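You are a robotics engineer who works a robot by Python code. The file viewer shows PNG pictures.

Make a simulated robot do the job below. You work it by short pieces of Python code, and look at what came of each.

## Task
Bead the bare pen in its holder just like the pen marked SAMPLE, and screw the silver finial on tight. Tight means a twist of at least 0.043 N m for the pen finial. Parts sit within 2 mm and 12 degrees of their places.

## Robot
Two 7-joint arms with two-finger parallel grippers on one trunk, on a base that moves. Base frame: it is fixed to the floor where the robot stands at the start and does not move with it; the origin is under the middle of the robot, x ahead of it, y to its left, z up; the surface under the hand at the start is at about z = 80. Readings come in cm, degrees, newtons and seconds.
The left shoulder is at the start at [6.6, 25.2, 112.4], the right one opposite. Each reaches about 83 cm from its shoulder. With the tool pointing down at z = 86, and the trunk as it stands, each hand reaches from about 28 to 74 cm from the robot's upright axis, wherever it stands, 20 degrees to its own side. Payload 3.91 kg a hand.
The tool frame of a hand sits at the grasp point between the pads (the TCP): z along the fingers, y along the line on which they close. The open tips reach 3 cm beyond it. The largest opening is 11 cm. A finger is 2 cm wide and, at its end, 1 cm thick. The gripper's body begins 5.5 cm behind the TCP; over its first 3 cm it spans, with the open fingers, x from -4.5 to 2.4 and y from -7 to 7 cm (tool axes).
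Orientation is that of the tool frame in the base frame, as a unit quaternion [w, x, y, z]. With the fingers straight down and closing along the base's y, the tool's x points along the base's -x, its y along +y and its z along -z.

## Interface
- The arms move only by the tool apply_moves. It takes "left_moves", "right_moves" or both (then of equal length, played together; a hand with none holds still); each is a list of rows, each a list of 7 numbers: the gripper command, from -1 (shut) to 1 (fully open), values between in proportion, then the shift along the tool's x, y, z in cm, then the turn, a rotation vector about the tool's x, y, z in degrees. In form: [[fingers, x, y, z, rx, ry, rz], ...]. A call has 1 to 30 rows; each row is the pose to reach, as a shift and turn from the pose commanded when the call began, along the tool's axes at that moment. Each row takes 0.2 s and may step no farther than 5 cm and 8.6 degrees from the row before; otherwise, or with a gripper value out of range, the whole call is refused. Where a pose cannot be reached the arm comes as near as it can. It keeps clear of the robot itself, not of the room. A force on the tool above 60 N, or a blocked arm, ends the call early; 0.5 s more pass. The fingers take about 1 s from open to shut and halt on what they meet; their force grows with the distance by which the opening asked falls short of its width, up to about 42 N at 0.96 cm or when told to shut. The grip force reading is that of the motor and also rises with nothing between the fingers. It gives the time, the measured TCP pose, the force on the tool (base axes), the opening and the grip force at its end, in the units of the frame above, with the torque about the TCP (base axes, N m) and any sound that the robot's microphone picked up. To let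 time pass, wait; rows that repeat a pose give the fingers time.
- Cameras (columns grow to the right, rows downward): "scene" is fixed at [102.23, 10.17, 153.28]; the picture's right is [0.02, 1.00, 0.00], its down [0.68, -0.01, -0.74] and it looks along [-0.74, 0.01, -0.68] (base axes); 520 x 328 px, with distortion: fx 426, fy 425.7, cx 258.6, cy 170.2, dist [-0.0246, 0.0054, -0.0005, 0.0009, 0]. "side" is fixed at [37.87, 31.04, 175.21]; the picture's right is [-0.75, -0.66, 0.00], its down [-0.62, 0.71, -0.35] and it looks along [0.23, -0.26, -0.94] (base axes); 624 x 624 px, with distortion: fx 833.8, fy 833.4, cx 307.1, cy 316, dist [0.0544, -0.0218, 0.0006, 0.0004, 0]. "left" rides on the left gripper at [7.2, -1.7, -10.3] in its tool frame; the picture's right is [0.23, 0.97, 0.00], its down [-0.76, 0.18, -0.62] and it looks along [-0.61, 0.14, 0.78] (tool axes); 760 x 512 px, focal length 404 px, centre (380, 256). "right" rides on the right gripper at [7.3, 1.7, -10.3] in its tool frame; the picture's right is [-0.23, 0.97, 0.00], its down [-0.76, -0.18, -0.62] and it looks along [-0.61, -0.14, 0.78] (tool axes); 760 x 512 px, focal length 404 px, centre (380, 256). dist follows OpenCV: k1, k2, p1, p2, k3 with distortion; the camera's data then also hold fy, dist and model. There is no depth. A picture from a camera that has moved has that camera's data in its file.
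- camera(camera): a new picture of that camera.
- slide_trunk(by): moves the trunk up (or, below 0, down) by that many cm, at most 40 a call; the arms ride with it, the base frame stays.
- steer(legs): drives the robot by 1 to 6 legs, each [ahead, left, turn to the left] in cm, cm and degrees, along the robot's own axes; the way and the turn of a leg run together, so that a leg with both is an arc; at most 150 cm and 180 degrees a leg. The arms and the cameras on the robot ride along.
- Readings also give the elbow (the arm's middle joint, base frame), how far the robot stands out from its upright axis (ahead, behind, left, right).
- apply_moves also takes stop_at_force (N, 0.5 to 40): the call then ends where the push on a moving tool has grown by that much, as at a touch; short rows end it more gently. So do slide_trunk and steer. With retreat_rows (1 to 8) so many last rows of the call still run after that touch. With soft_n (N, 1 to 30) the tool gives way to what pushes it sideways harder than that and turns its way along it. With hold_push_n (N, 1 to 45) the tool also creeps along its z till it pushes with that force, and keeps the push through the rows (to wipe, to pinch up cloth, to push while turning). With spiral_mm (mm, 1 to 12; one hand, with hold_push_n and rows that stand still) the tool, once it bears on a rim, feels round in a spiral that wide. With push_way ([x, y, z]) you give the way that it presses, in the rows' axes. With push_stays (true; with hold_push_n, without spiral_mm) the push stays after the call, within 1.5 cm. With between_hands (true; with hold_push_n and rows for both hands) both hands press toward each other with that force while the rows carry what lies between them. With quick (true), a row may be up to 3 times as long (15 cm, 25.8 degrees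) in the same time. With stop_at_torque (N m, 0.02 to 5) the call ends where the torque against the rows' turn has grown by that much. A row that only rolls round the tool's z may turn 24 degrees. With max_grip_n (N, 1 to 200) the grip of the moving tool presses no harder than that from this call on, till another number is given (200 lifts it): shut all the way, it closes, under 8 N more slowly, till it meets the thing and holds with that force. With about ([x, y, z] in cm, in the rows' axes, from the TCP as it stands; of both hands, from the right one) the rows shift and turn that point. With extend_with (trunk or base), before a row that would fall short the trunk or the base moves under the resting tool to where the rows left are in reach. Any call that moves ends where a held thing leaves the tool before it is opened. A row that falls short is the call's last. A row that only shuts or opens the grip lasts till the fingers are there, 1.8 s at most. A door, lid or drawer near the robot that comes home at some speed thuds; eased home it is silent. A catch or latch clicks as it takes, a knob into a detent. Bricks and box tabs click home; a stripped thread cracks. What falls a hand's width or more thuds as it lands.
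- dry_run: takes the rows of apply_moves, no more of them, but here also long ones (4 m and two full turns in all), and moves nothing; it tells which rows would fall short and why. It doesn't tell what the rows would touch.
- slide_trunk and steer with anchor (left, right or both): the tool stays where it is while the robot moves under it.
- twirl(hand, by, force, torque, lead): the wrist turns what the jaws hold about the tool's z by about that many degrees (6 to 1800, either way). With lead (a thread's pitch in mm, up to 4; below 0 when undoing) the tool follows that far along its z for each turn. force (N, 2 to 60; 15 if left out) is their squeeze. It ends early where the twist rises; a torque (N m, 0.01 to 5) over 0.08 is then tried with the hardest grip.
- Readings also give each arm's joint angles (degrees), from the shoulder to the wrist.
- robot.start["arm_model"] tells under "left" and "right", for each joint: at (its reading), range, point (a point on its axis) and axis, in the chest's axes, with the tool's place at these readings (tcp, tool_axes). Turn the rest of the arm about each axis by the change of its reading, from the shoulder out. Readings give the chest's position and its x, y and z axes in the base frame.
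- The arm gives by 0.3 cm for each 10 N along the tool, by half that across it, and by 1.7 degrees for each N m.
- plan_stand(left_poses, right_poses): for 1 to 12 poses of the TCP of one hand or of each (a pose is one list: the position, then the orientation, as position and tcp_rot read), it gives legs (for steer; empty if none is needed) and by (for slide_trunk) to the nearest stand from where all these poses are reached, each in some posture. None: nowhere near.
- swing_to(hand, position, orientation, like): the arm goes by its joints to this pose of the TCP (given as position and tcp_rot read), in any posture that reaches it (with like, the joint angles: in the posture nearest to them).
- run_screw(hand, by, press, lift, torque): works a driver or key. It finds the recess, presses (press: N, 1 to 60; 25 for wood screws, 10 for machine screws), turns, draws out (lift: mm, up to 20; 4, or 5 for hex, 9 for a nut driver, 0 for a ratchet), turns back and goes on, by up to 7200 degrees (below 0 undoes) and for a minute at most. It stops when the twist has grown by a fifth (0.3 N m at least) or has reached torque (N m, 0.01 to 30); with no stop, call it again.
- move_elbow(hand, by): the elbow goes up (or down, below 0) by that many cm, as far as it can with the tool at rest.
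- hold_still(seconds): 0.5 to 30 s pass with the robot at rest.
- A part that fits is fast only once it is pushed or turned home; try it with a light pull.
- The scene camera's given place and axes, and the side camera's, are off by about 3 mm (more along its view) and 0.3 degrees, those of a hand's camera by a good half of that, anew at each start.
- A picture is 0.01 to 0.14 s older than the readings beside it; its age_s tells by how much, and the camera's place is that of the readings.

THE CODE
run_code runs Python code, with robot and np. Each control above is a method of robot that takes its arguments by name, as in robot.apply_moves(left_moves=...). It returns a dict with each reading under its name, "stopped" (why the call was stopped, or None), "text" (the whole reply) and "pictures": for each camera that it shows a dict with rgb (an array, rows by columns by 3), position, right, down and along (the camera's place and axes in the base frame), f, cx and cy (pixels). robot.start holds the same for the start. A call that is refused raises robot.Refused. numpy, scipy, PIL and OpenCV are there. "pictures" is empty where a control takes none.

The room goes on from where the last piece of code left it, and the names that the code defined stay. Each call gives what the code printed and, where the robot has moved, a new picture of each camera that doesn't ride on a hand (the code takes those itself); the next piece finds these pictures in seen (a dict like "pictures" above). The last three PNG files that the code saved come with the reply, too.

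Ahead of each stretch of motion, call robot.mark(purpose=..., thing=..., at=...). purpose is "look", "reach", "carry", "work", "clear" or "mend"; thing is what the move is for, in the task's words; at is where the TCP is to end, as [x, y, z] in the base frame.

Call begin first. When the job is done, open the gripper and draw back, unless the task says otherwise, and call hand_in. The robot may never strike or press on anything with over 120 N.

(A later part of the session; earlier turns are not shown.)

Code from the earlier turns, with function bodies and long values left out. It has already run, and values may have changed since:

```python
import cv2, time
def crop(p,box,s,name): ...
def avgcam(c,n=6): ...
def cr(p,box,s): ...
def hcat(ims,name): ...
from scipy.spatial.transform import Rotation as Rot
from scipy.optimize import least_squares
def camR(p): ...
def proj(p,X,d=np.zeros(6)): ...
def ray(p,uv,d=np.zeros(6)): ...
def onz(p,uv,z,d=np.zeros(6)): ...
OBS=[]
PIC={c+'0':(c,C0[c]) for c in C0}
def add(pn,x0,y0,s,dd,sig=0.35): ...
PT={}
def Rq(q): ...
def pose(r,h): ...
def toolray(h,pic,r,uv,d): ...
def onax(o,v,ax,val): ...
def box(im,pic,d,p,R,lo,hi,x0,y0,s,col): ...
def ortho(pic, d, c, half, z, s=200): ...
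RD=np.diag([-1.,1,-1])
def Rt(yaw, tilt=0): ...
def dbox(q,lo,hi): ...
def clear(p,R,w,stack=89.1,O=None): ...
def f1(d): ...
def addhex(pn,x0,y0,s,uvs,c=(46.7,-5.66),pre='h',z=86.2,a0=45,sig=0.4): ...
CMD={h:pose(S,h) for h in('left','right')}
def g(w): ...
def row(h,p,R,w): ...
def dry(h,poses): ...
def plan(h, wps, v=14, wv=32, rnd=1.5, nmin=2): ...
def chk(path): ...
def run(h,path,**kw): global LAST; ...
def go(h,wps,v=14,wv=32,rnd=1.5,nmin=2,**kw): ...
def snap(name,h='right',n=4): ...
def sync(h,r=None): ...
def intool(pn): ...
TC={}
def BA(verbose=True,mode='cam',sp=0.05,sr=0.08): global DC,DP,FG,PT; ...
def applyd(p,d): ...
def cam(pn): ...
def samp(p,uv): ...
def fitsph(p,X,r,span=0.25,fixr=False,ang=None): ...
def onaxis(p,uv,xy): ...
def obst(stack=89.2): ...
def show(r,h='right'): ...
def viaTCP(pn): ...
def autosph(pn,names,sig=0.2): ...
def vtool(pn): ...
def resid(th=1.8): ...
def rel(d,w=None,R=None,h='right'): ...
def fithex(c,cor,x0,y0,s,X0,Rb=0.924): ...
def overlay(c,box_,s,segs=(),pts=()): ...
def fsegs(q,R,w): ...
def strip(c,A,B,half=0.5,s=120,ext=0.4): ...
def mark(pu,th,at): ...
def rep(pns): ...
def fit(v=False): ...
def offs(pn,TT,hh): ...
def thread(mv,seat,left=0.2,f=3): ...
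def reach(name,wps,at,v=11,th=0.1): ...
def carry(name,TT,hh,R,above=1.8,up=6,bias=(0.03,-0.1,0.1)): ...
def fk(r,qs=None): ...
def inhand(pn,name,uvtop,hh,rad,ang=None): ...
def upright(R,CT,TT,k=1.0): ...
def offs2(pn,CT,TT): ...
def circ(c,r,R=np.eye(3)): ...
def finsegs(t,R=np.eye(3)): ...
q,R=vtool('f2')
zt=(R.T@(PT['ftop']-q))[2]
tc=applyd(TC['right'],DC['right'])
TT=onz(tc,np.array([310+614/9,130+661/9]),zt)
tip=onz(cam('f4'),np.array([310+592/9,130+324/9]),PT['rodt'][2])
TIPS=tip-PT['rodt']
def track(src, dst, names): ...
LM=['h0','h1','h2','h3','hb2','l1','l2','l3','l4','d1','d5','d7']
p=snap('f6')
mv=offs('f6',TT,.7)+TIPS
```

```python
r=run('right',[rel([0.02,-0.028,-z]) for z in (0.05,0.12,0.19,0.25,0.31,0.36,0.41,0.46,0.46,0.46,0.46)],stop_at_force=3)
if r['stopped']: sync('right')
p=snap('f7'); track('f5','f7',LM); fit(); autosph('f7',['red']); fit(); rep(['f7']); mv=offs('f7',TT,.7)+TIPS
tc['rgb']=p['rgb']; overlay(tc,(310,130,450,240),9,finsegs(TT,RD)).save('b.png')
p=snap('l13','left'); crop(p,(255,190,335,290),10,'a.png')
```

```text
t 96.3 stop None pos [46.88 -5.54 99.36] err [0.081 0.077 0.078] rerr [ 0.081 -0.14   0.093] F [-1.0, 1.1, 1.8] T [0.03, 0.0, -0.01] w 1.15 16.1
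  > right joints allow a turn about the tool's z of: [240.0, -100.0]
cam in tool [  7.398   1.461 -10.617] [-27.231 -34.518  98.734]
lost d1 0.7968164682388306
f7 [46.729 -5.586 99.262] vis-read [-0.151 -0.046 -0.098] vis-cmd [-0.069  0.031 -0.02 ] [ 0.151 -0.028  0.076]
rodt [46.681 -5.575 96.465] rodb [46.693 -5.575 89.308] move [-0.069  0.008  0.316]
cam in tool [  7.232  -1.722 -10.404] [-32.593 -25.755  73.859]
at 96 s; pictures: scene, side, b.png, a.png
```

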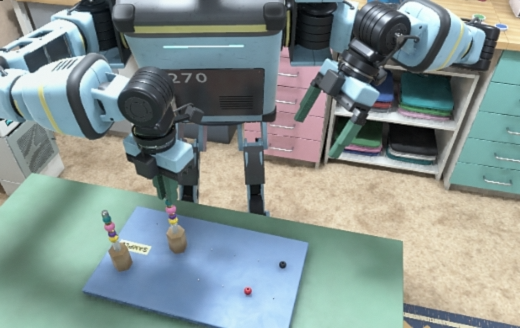

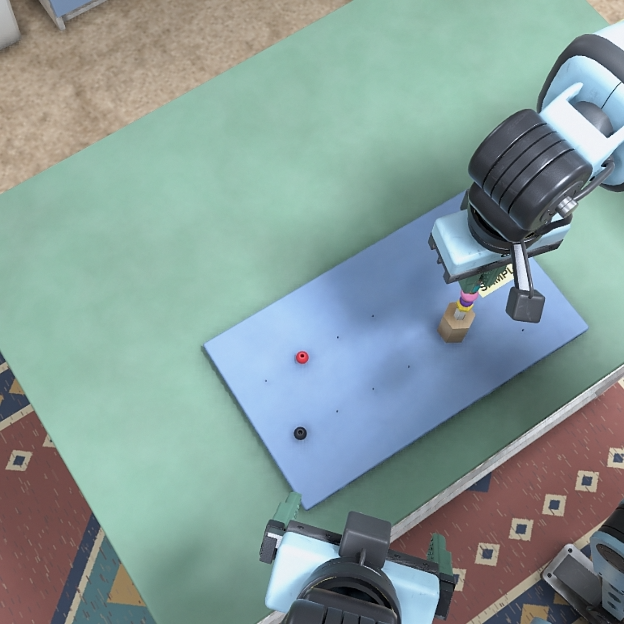

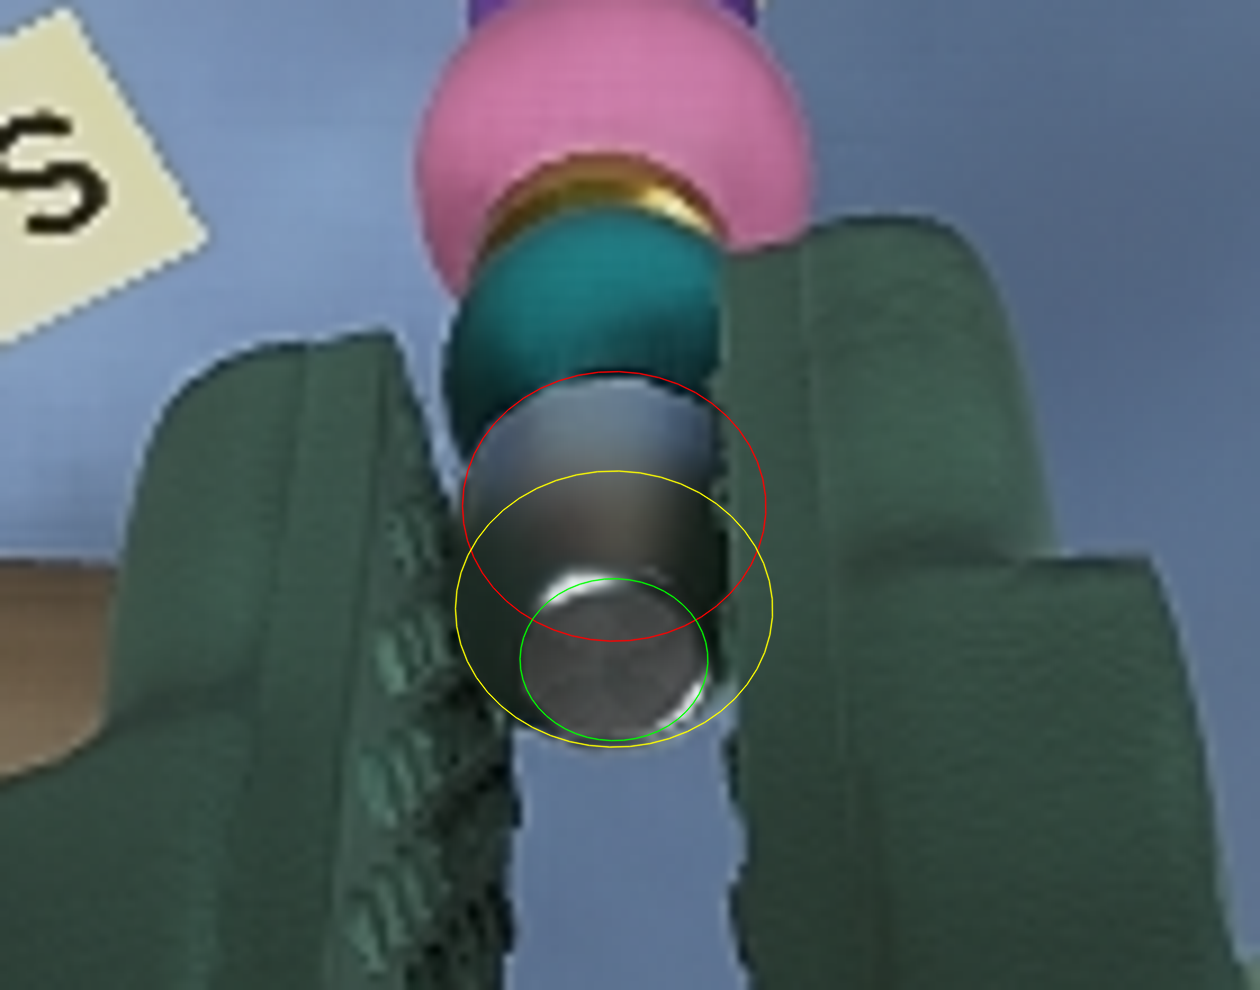

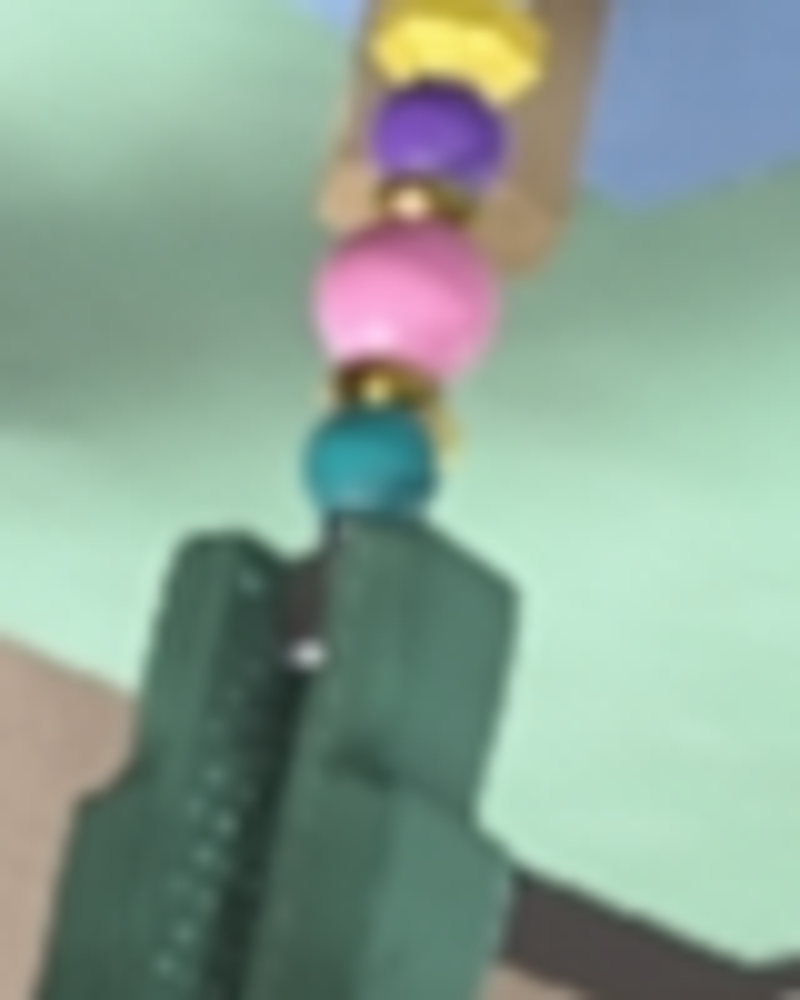

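```python
def rz(a): return Rot.from_euler('z',a,degrees=True).as_matrix()
R0=CMD['right'][1].copy()
ang=[5,15,30,45,60,75,90,105,120,135,145,150]
path=[rel([-0.04,0.02,0],0,R0@rz(a)) for a in ang]
d=robot.dry_run(right_moves=[row('right',*q) for q in path]); print(d['text'])
if 'every row' in d['text']:
    mark('work','silver finial',path[-1][0])
    r=run('right',path,hold_push_n=2.5,stop_at_torque=0.06,max_grip_n=8)
    p=snap('f8'); crop(p,(0,0,760,330),2,'a.png'); tc['rgb']=p['rgb']; overlay(tc,(310,130,450,240),9,finsegs(TT,RD)).save('b.png')
```

```text
every row is in reach
t 99.1 stop None pos [46.83 -5.56 99.34] err [0.071 0.037 0.058] rerr [ 0.229  0.115 -0.229] F [-0.8, 0.5, 3.7] T [-0.04, 0.01, 0.05] w 1.15 16.2
  > right joints allow a turn about the tool's z of: [90.0, -250.0]
cam in tool [  7.096   1.73  -10.421] [-27.469 -34.42   98.701]
at 99 s; pictures: scene, side, a.png, b.png
```

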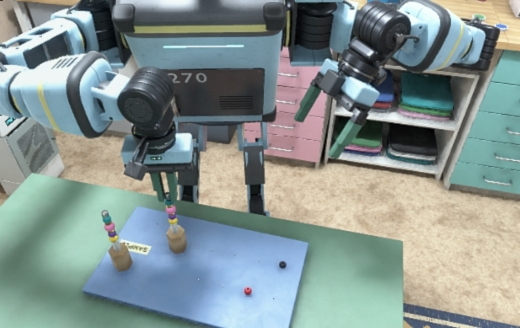

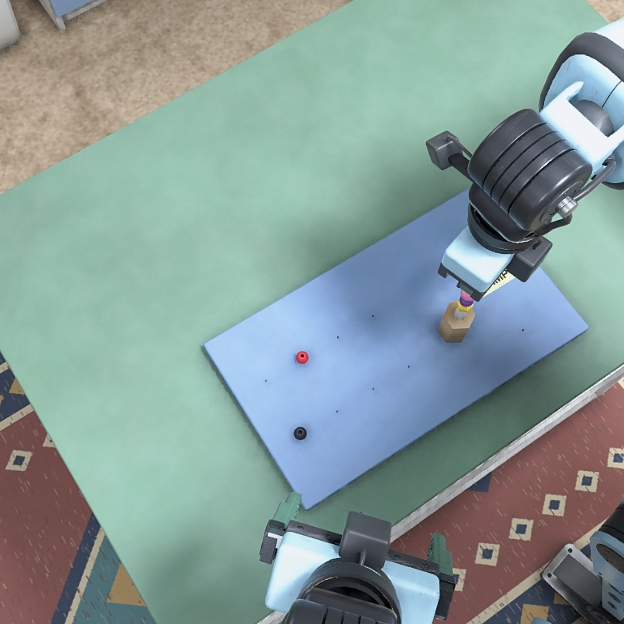

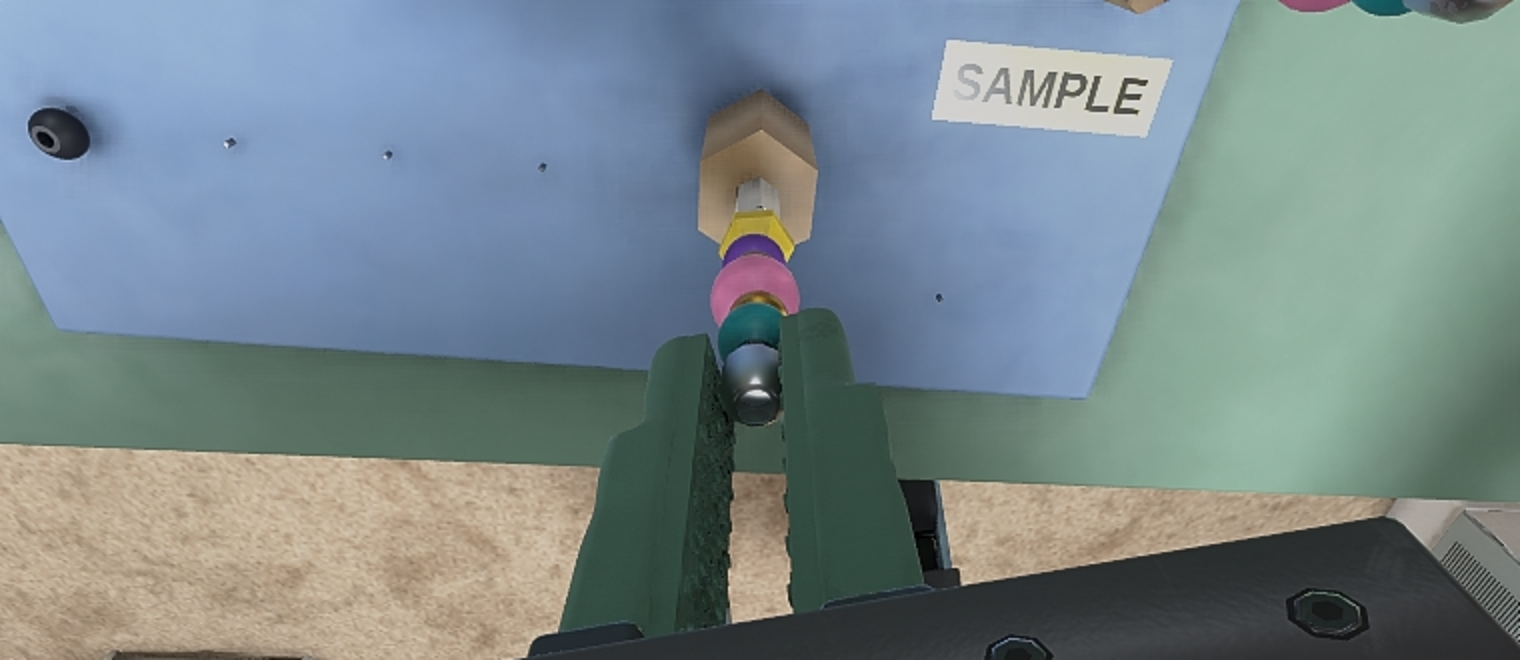

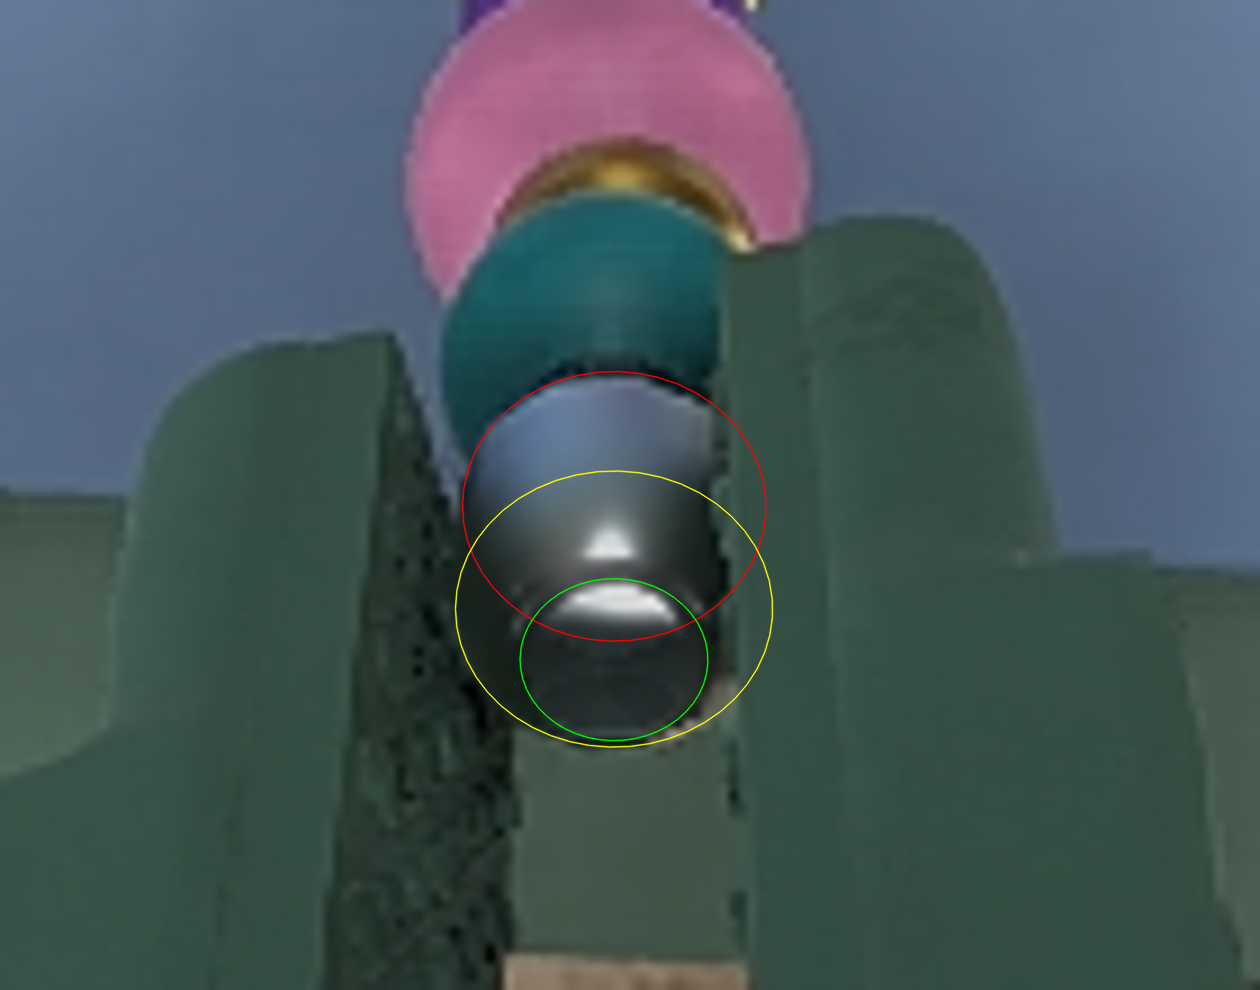

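```python
for i in range(2):
    r=robot.hold_still(seconds=1.0); show(r)
print(r['text'])
add('f8',0,0,2,dict(d1=(939,298),d2=(542.5,167),d3=(388,155),d4=(230,143.5),l4=(946,39.5),l3=(932,120),l1=(1174,59),l2=(1146,137.5),h5=(763,129.5),h4=(818,172),h0=(700,163)),0.45)
fit();autosph('f8',['black']);fit();resid();rep(['f7','f8']);offs('f8',TT,.7)
```

```text
t 100.1 stop None pos [46.83 -5.56 99.34] err [0.071 0.037 0.058] rerr [ 0.229  0.115 -0.229] F [-0.5, 1.5, 3.2] T [-0.04, 0.01, 0.02] w 1.15 16.6
t 101.1 stop None pos [46.83 -5.56 99.34] err [0.071 0.037 0.058] rerr [ 0.229  0.115 -0.229] F [-0.2, -0.1, 3.8] T [0.01, -0.02, 0.0] w 1.15 16.1
time_s: 101.1
left_position: [38.85, 23.08, 106.96]
left_tcp_rot: [0.218, 0.518, 0.815, -0.139]
left_contact_force: [0.3, 0.1, 0.5]
left_mean force: [0.01, 0.15, 0.02]
left_torque: [0.0, -0.01, 0.04]
left_gripper_width: 10.99
left_gripper_force: 0.0
left_joint angles: [111.2, 71.8, -58.6, 133.2, 106.8, -79.5, -1.2]
left_elbow: [19.84, 56.07, 112.66]
right_position: [46.83, -5.56, 99.34]
right_tcp_rot: [-0.002, 1.0, -0.002, -0.001]
right_contact_force: [-0.2, -0.1, 3.8]
right_mean force: [-0.2, 0.04, 2.39]
right_torque: [0.01, -0.02, 0.0]
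right_gripper_width: 1.15
right_gripper_force: 16.1
right_joint angles: [123.9, 22.6, -87.2, 102.0, -83.3, 93.7, 79.9]
right_elbow: [38.48, -35.17, 116.02]
trunk travel left (down, up): [-38.9, 12.6]
robot x, y, heading: [-0.21, 0.19, 0.2]
stands out: [56.7, 29.5, 63.3, 41.0]
chest position: [4.87, 0.02, 113.35]
chest axes: [[0.884, 0.0, -0.4675], [0.0, 1.0, 0.0], [0.4675, 0.0, 0.884]]
stops so far: 1
y1 h4 [485.571  95.286] [-0.045  0.595]
y1 rodt [545.286 139.429] [0.644 0.247]
y2 sa [256.2  97. ] [0.547 0.102]
s3 h0 [410.375  90.25 ] [-0.     0.498]
k1 sb [138.   282.75] [ 1.296 -0.331]
f7 [46.728 -5.593 99.266] vis-read [-0.152 -0.053 -0.094] vis-cmd [-0.071  0.024 -0.015] [ 0.151 -0.028  0.065]
f8 [46.761 -5.618 99.229] vis-read [-0.069 -0.058 -0.111] vis-cmd [ 0.002 -0.021 -0.053] [0.192 0.132 1.027]
rodt [46.684 -5.587 96.464] rodb [46.697 -5.585 89.306] move [-0.056  0.035  0.347]
at 101 s; pictures: scene, side
```

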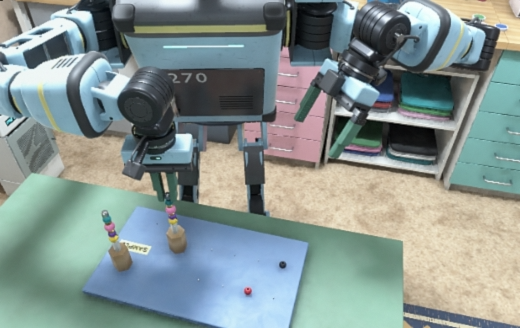

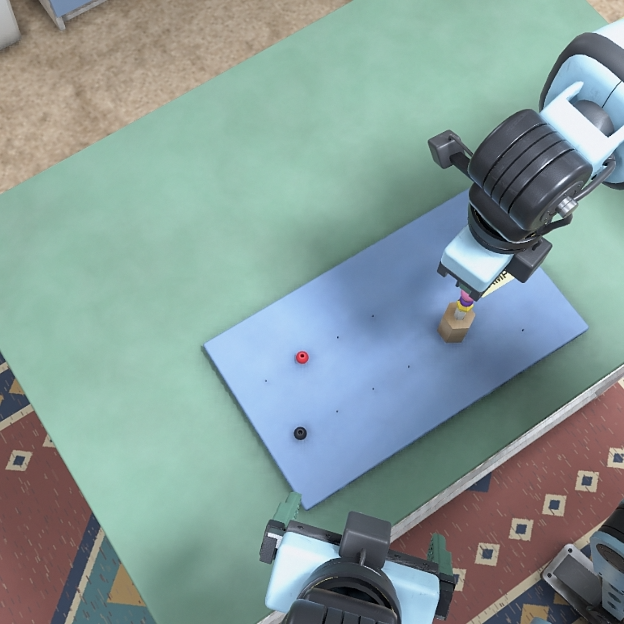

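```python
OBS[:]=[o for o in OBS if o[0]!='f8']; fit()
R1=CMD['right'][1].copy()
r=run('right',[rel([0,0,0],2.0)]+[rel([0,0,0.18*min(1,a/60)],2.0,R1@rz(-a)) for a in (8,25,47,69,91,113,132,145,150)])
p=snap('f9'); track('f5','f9',LM); fit(); autosph('f9',['red']); fit(); rep(['f9']); mv=offs('f9',np.array([0,0,1.9]),.7)
tc['rgb']=p['rgb']; overlay(tc,(310,130,450,240),9,finsegs(np.array([0,0,1.85]),RD)[2:]).save('b.png')
p=snap('l14','left'); crop(p,(255,190,335,290),10,'a.png')
```

```text
t 103.7 stop None pos [46.71 -5.63 99.26] err [-0.049 -0.033 -0.202] rerr [-0.081  0.14   0.455] F [-0.1, 0.2, 0.4] T [-0.03, 0.01, 0.01] w 1.98 0.1
  > right joints allow a turn about the tool's z of: [240.0, -100.0]
cam in tool [  7.353   1.746 -10.544] [-27.225 -34.682  98.843]
f9 [46.674 -5.65  99.31 ] vis-read [-0.036 -0.02   0.05 ] vis-cmd [-0.085 -0.054 -0.152] [-0.056  0.155 -0.074]
rodt [46.681 -5.575 96.464] rodb [46.694 -5.574 89.306] move [0.013 0.078 0.454]
cam in tool [  7.241  -1.709 -10.397] [-32.592 -25.751  73.86 ]
at 104 s; pictures: scene, side, b.png, a.png
```

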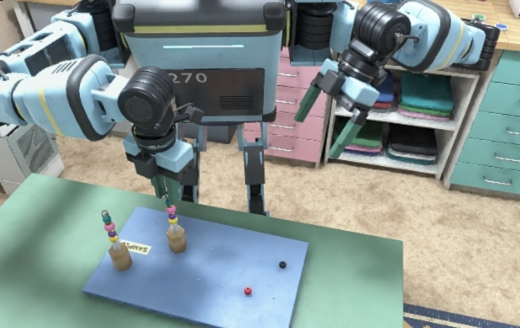

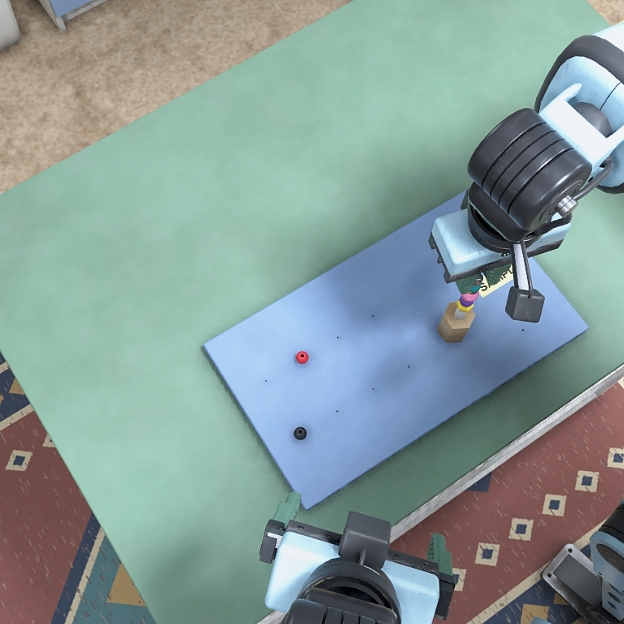

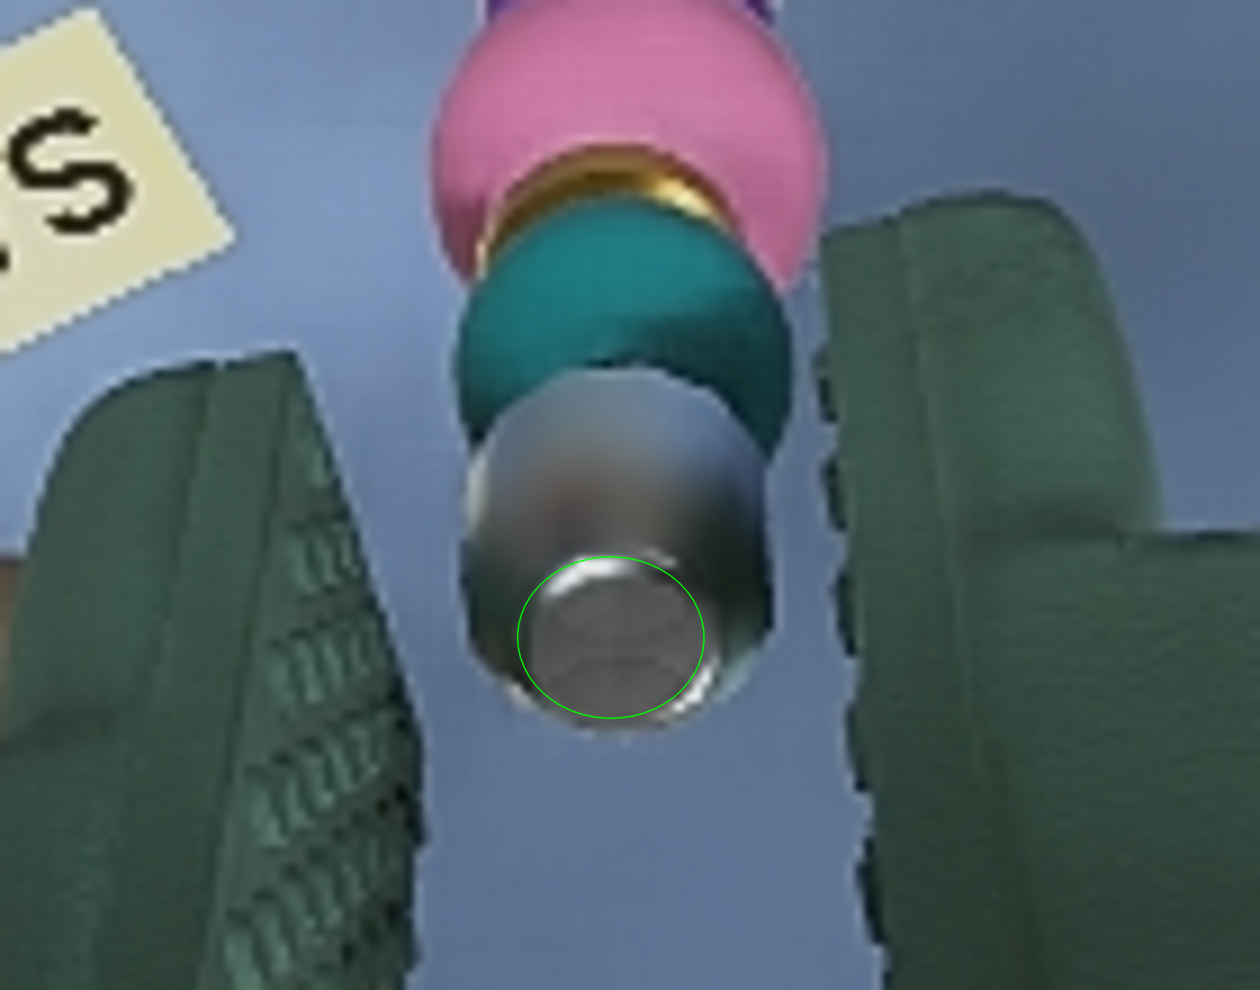

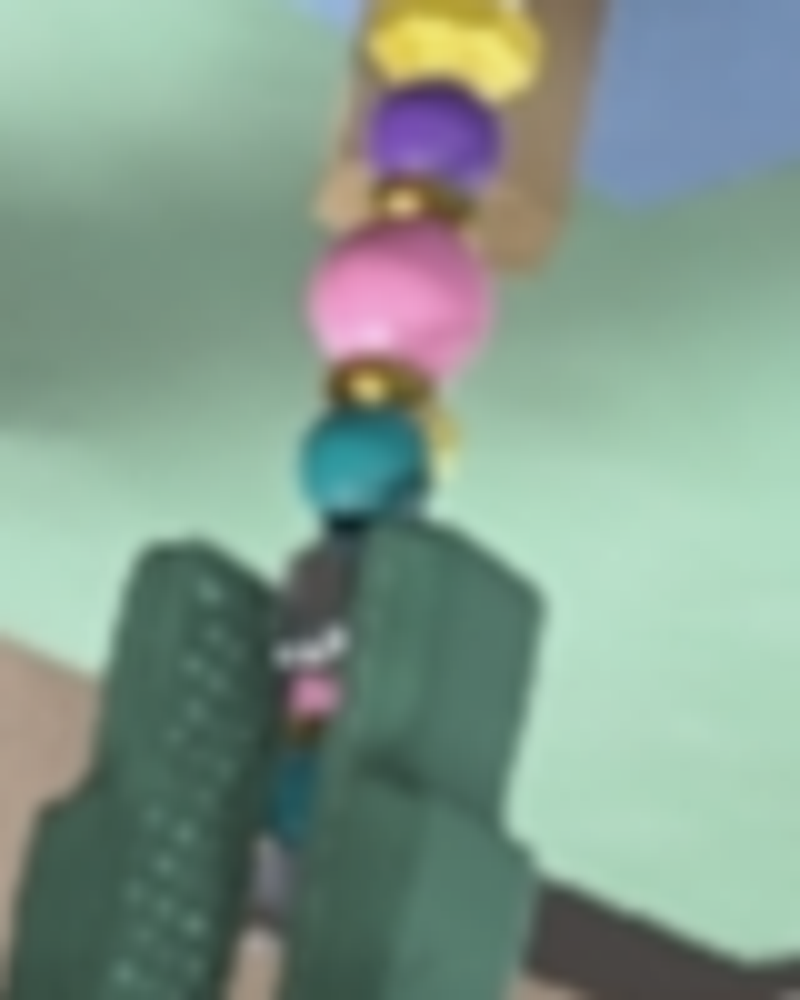

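```python
mark('work','silver finial',CMD['right'][0]-[0,0,0.15])
r=robot.twirl(hand='right',by=720,force=10,torque=0.06,lead=0.7); LAST=r; print(r['text'])
p=snap('g1'); crop(p,(0,0,760,330),2,'a.png'); tc['rgb']=p['rgb']; overlay(tc,(310,130,450,240),9,finsegs(np.array([0,0,1.85]),RD)[2:]).save('b.png')
p=snap('l15','left'); crop(p,(255,190,335,290),10,'c.png')
```

```text
time_s: 129.1
left_position: [38.87, 23.07, 106.96]
left_tcp_rot: [0.218, 0.518, 0.815, -0.139]
left_contact_force: [-0.2, 0.2, -0.2]
left_mean force: [0.08, -0.14, -0.31]
left_torque: [0.01, -0.01, -0.03]
left_gripper_width: 10.99
left_gripper_force: 0.0
left_joint angles: [111.3, 71.8, -58.5, 133.2, 106.9, -79.6, -1.2]
left_elbow: [19.56, 56.02, 112.4]
right_position: [46.7, -5.58, 99.31]
right_tcp_rot: [-0.002, 0.964, -0.266, -0.003]
right_contact_force: [-0.1, 0.0, -0.5]
right_mean force: [0.1, 0.19, 0.27]
right_torque: [-0.02, 0.05, -0.02]
right_gripper_width: 1.93
right_gripper_force: 0.0
right_joint angles: [112.1, 20.6, -72.4, 101.9, -92.0, 106.0, 111.0]
right_elbow: [38.96, -34.42, 109.81]
trunk travel left (down, up): [-38.8, 12.6]
robot x, y, heading: [-0.21, 0.19, 0.2]
stands out: [54.6, 29.5, 63.2, 40.8]
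chest position: [4.82, -0.03, 113.31]
chest axes: [[0.8834, 0.0, -0.4686], [0.0, 1.0, 0.0], [0.4686, 0.0, 0.8834]]
stops so far: 1
fingers rolled: 720.0
strokes: 5
cam in tool [  7.14    1.772 -10.423] [-27.406 -34.471  98.649]
cam in tool [  7.228  -1.713 -10.402] [-32.595 -25.757  73.855]
at 129 s; pictures: scene, side, a.png, b.png, c.png
```

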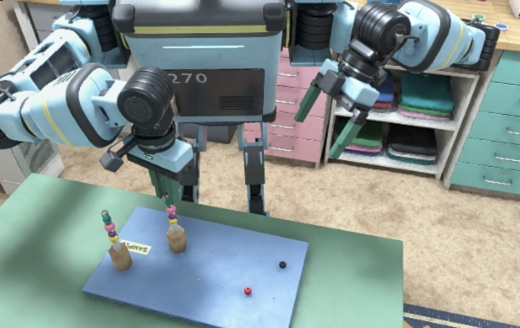

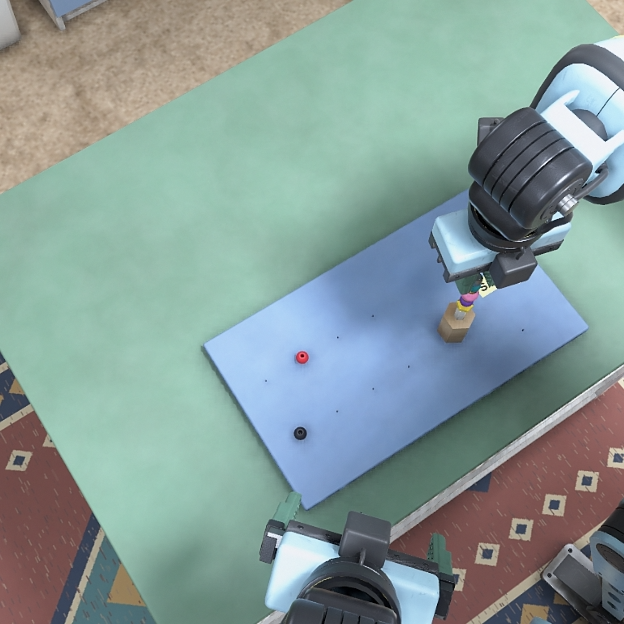

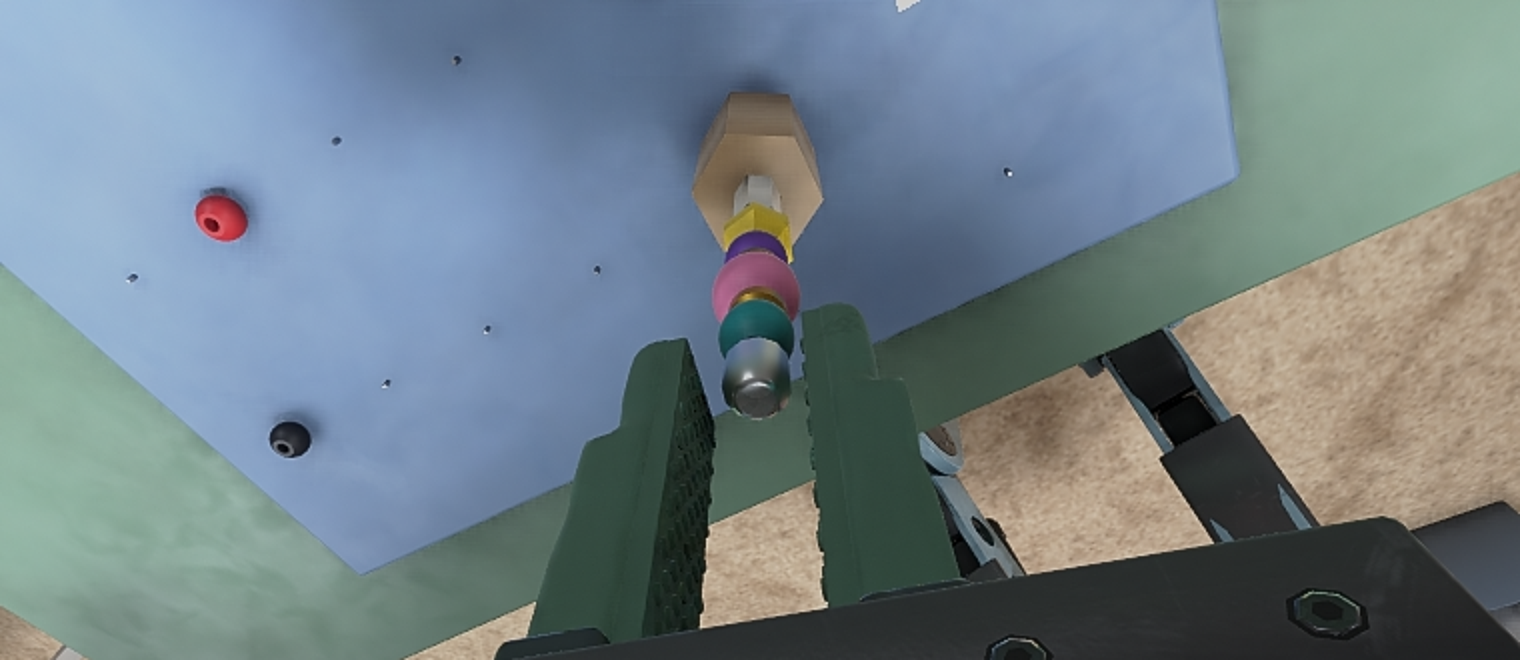

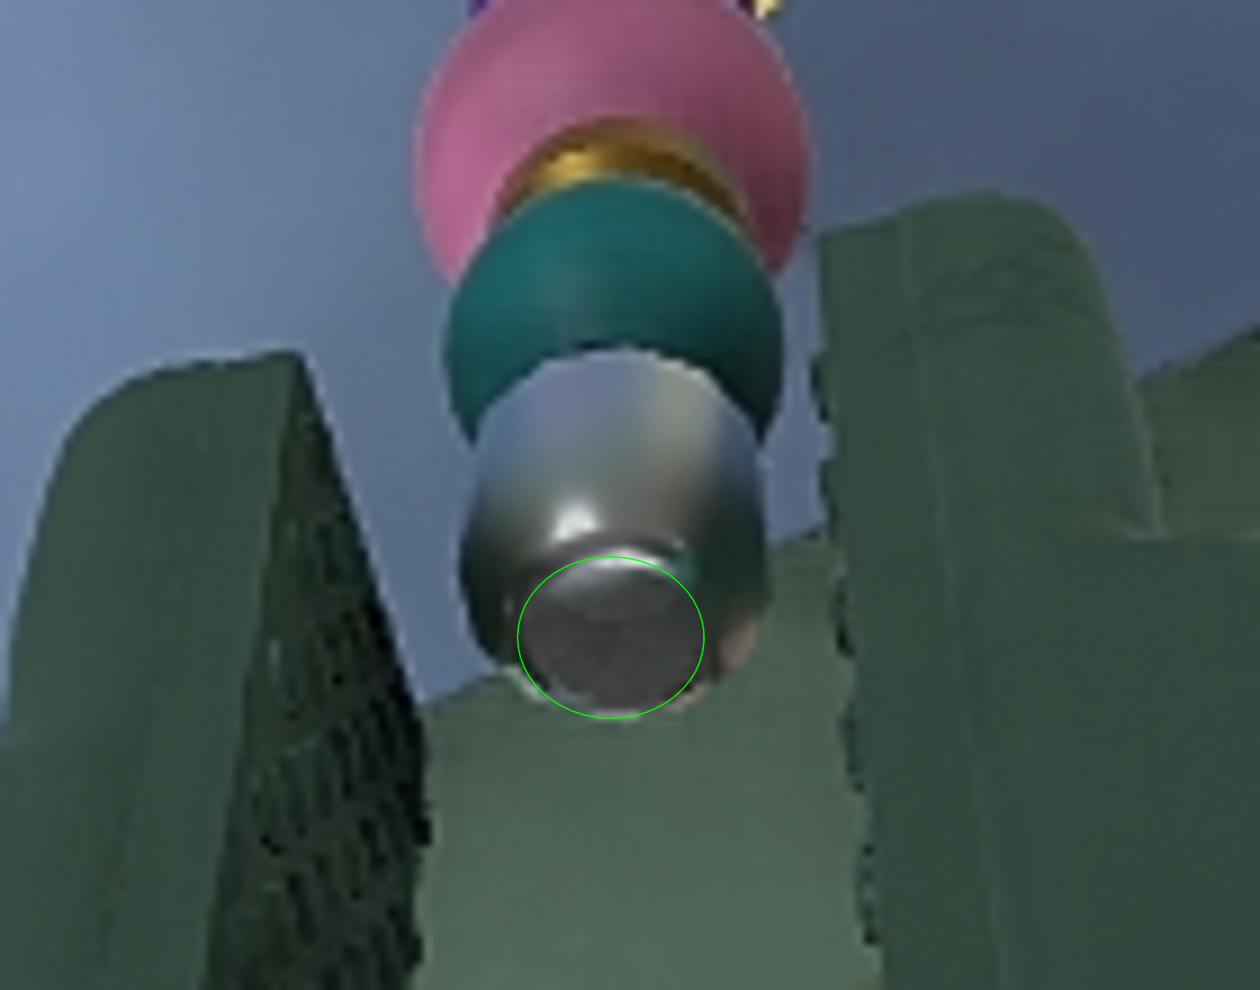

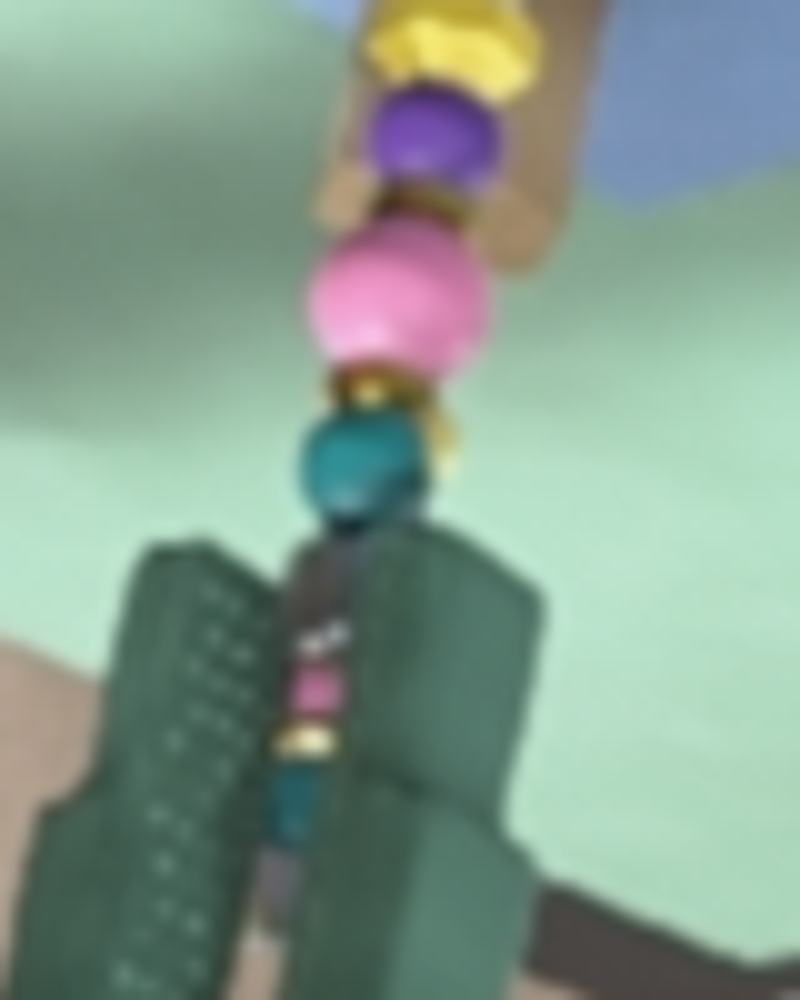

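```python
def pnp(pn,obs):
    base=applyd(viaTCP(pn),DC['right']); X=np.array([PT[n] for n in obs]); uv=np.array(list(obs.values()),float)
    s=least_squares(lambda d:np.concatenate([((proj(base,X,d)-uv)/0.4).ravel(),d/np.array([.2]*3+[.5]*3)]),np.zeros(6)); DP[pn]=s.x; print(pn,s.x,abs(s.fun).max()); return cam(pn)
cg=pnp('g1',{k:np.array(v)/2 for k,v in dict(d1=(1008,172.5),d2=(597.5,270),d3=(487,329.5),d4=(386,384),d5=(457.5,61),d7=(336.5,141),d6=(132,278),red=(221,217.5),black=(290,440),h5=(723,134),h4=(795,136),h0=(692,194),h3=(824,199)).items()})
def tri(rs):
    A=sum(np.eye(3)-np.outer(v,v) for o,v in rs); return np.linalg.solve(A,sum((np.eye(3)-np.outer(v,v))@o for o,v in rs))
print('now',onaxis(cg,np.array([310+614/9,130+633/9]),PT['rodt'][:2]),'before',onaxis(cam('f9'),np.array([310+620/9,130+647/9]),PT['rodt'][:2]))
print('sample',onaxis(cam('y5'),np.array([20+40.2,130+76.0]),PT['steal'][:2]),PT['steal'],PT['spink'],PT['spurple'],vtool('g1')[0])
hcat([cr(PIC[k][1],(275,228,305,268),18) for k in('l13','l14','l15')],'a.png')
```

```text
g1 [ 0.018  0.075  0.028  0.183 -0.066 -0.106] 2.777169976372562
now [46.682 -5.574 97.466] before [46.661 -5.596 97.585]
sample [ 50.902 -16.177  97.359] [ 50.891 -16.207  95.306] [ 50.875 -16.176  93.314] [ 50.816 -16.178  91.311] [46.667 -5.552 99.312]
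at 129 s; pictures: a.png
```

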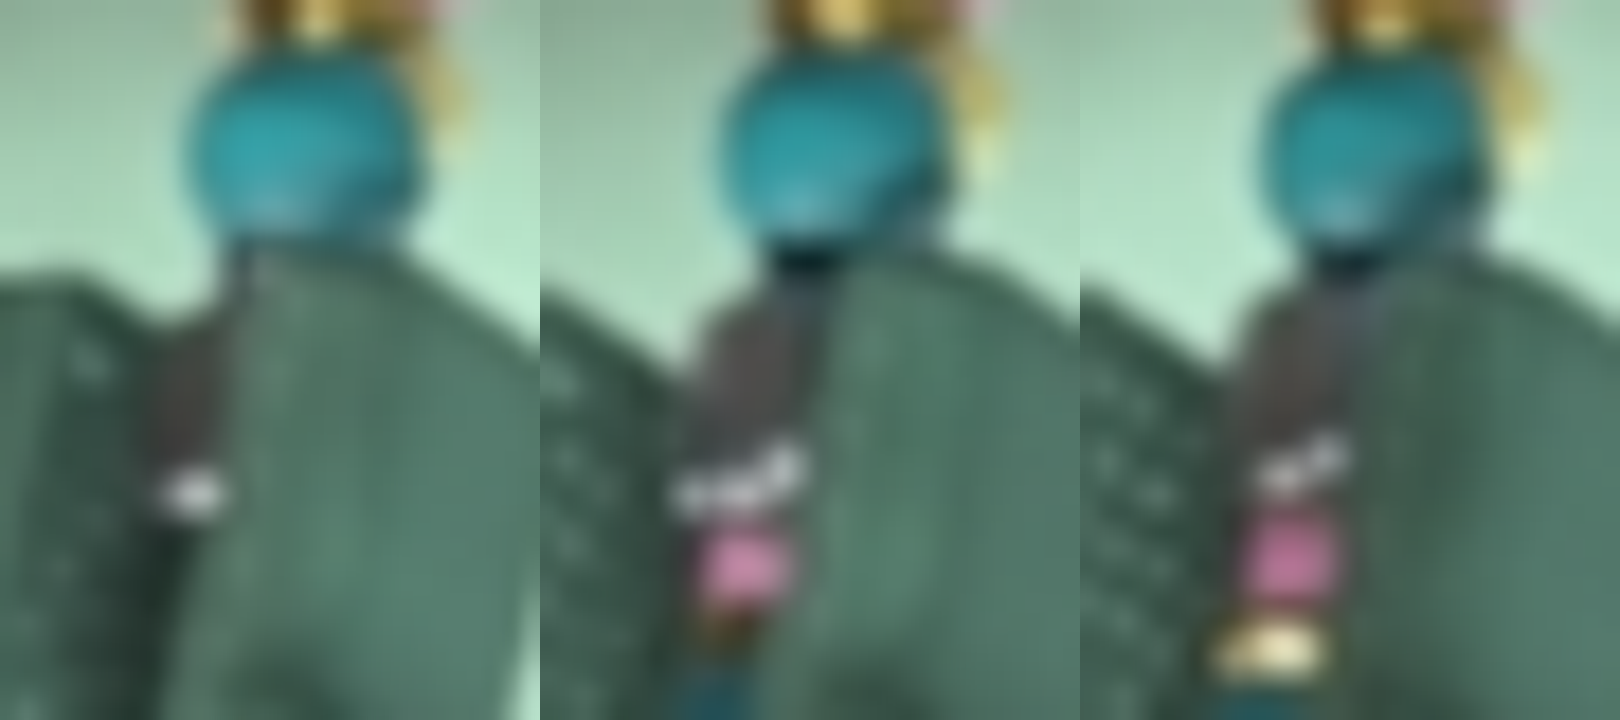

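```python
r=robot.twirl(hand='right',by=540,force=12,torque=0.06,lead=0.5); LAST=r; print(r['text'])
p=snap('g2'); crop(p,(0,0,760,330),2,'a.png'); tc['rgb']=p['rgb']; overlay(tc,(310,130,450,240),9,finsegs(np.array([0,0,1.85]),RD)[2:]).save('b.png')
p=snap('l16','left'); hcat([cr(PIC[k][1],(275,228,305,268),18) for k in('l14','l15','l16')],'c.png')
```

```text
time_s: 152.3
left_position: [38.87, 23.07, 106.95]
left_tcp_rot: [0.218, 0.518, 0.815, -0.139]
left_contact_force: [0.4, 0.3, -0.3]
left_mean force: [0.29, -0.24, -0.26]
left_torque: [0.03, -0.01, -0.03]
left_gripper_width: 10.99
left_gripper_force: 0.1
left_joint angles: [111.3, 71.8, -58.5, 133.2, 106.8, -79.6, -1.2]
left_elbow: [19.56, 56.02, 112.4]
right_position: [46.64, -5.64, 99.34]
right_tcp_rot: [-0.007, 0.963, -0.268, 0.002]
right_contact_force: [0.0, 0.2, -0.2]
right_mean force: [0.44, 0.09, 0.25]
right_torque: [0.0, 0.01, -0.01]
right_gripper_width: 1.93
right_gripper_force: 0.1
right_joint angles: [109.3, 20.3, -69.2, 103.0, -94.6, 108.1, 111.4]
right_elbow: [38.84, -34.12, 108.47]
trunk travel left (down, up): [-38.8, 12.7]
robot x, y, heading: [-0.21, 0.19, 0.2]
stands out: [54.3, 29.6, 63.2, 40.8]
chest position: [4.81, -0.03, 113.31]
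chest axes: [[0.8835, 0.0, -0.4685], [0.0, 1.0, 0.0], [0.4685, 0.0, 0.8835]]
stops so far: 1
fingers rolled: 540.0
strokes: 4
cam in tool [  7.296   1.835 -10.457] [-27.397 -34.703  98.661]
cam in tool [  7.228  -1.713 -10.402] [-32.588 -25.756  73.86 ]
at 152 s; pictures: scene, side, a.png, b.png, c.png
```

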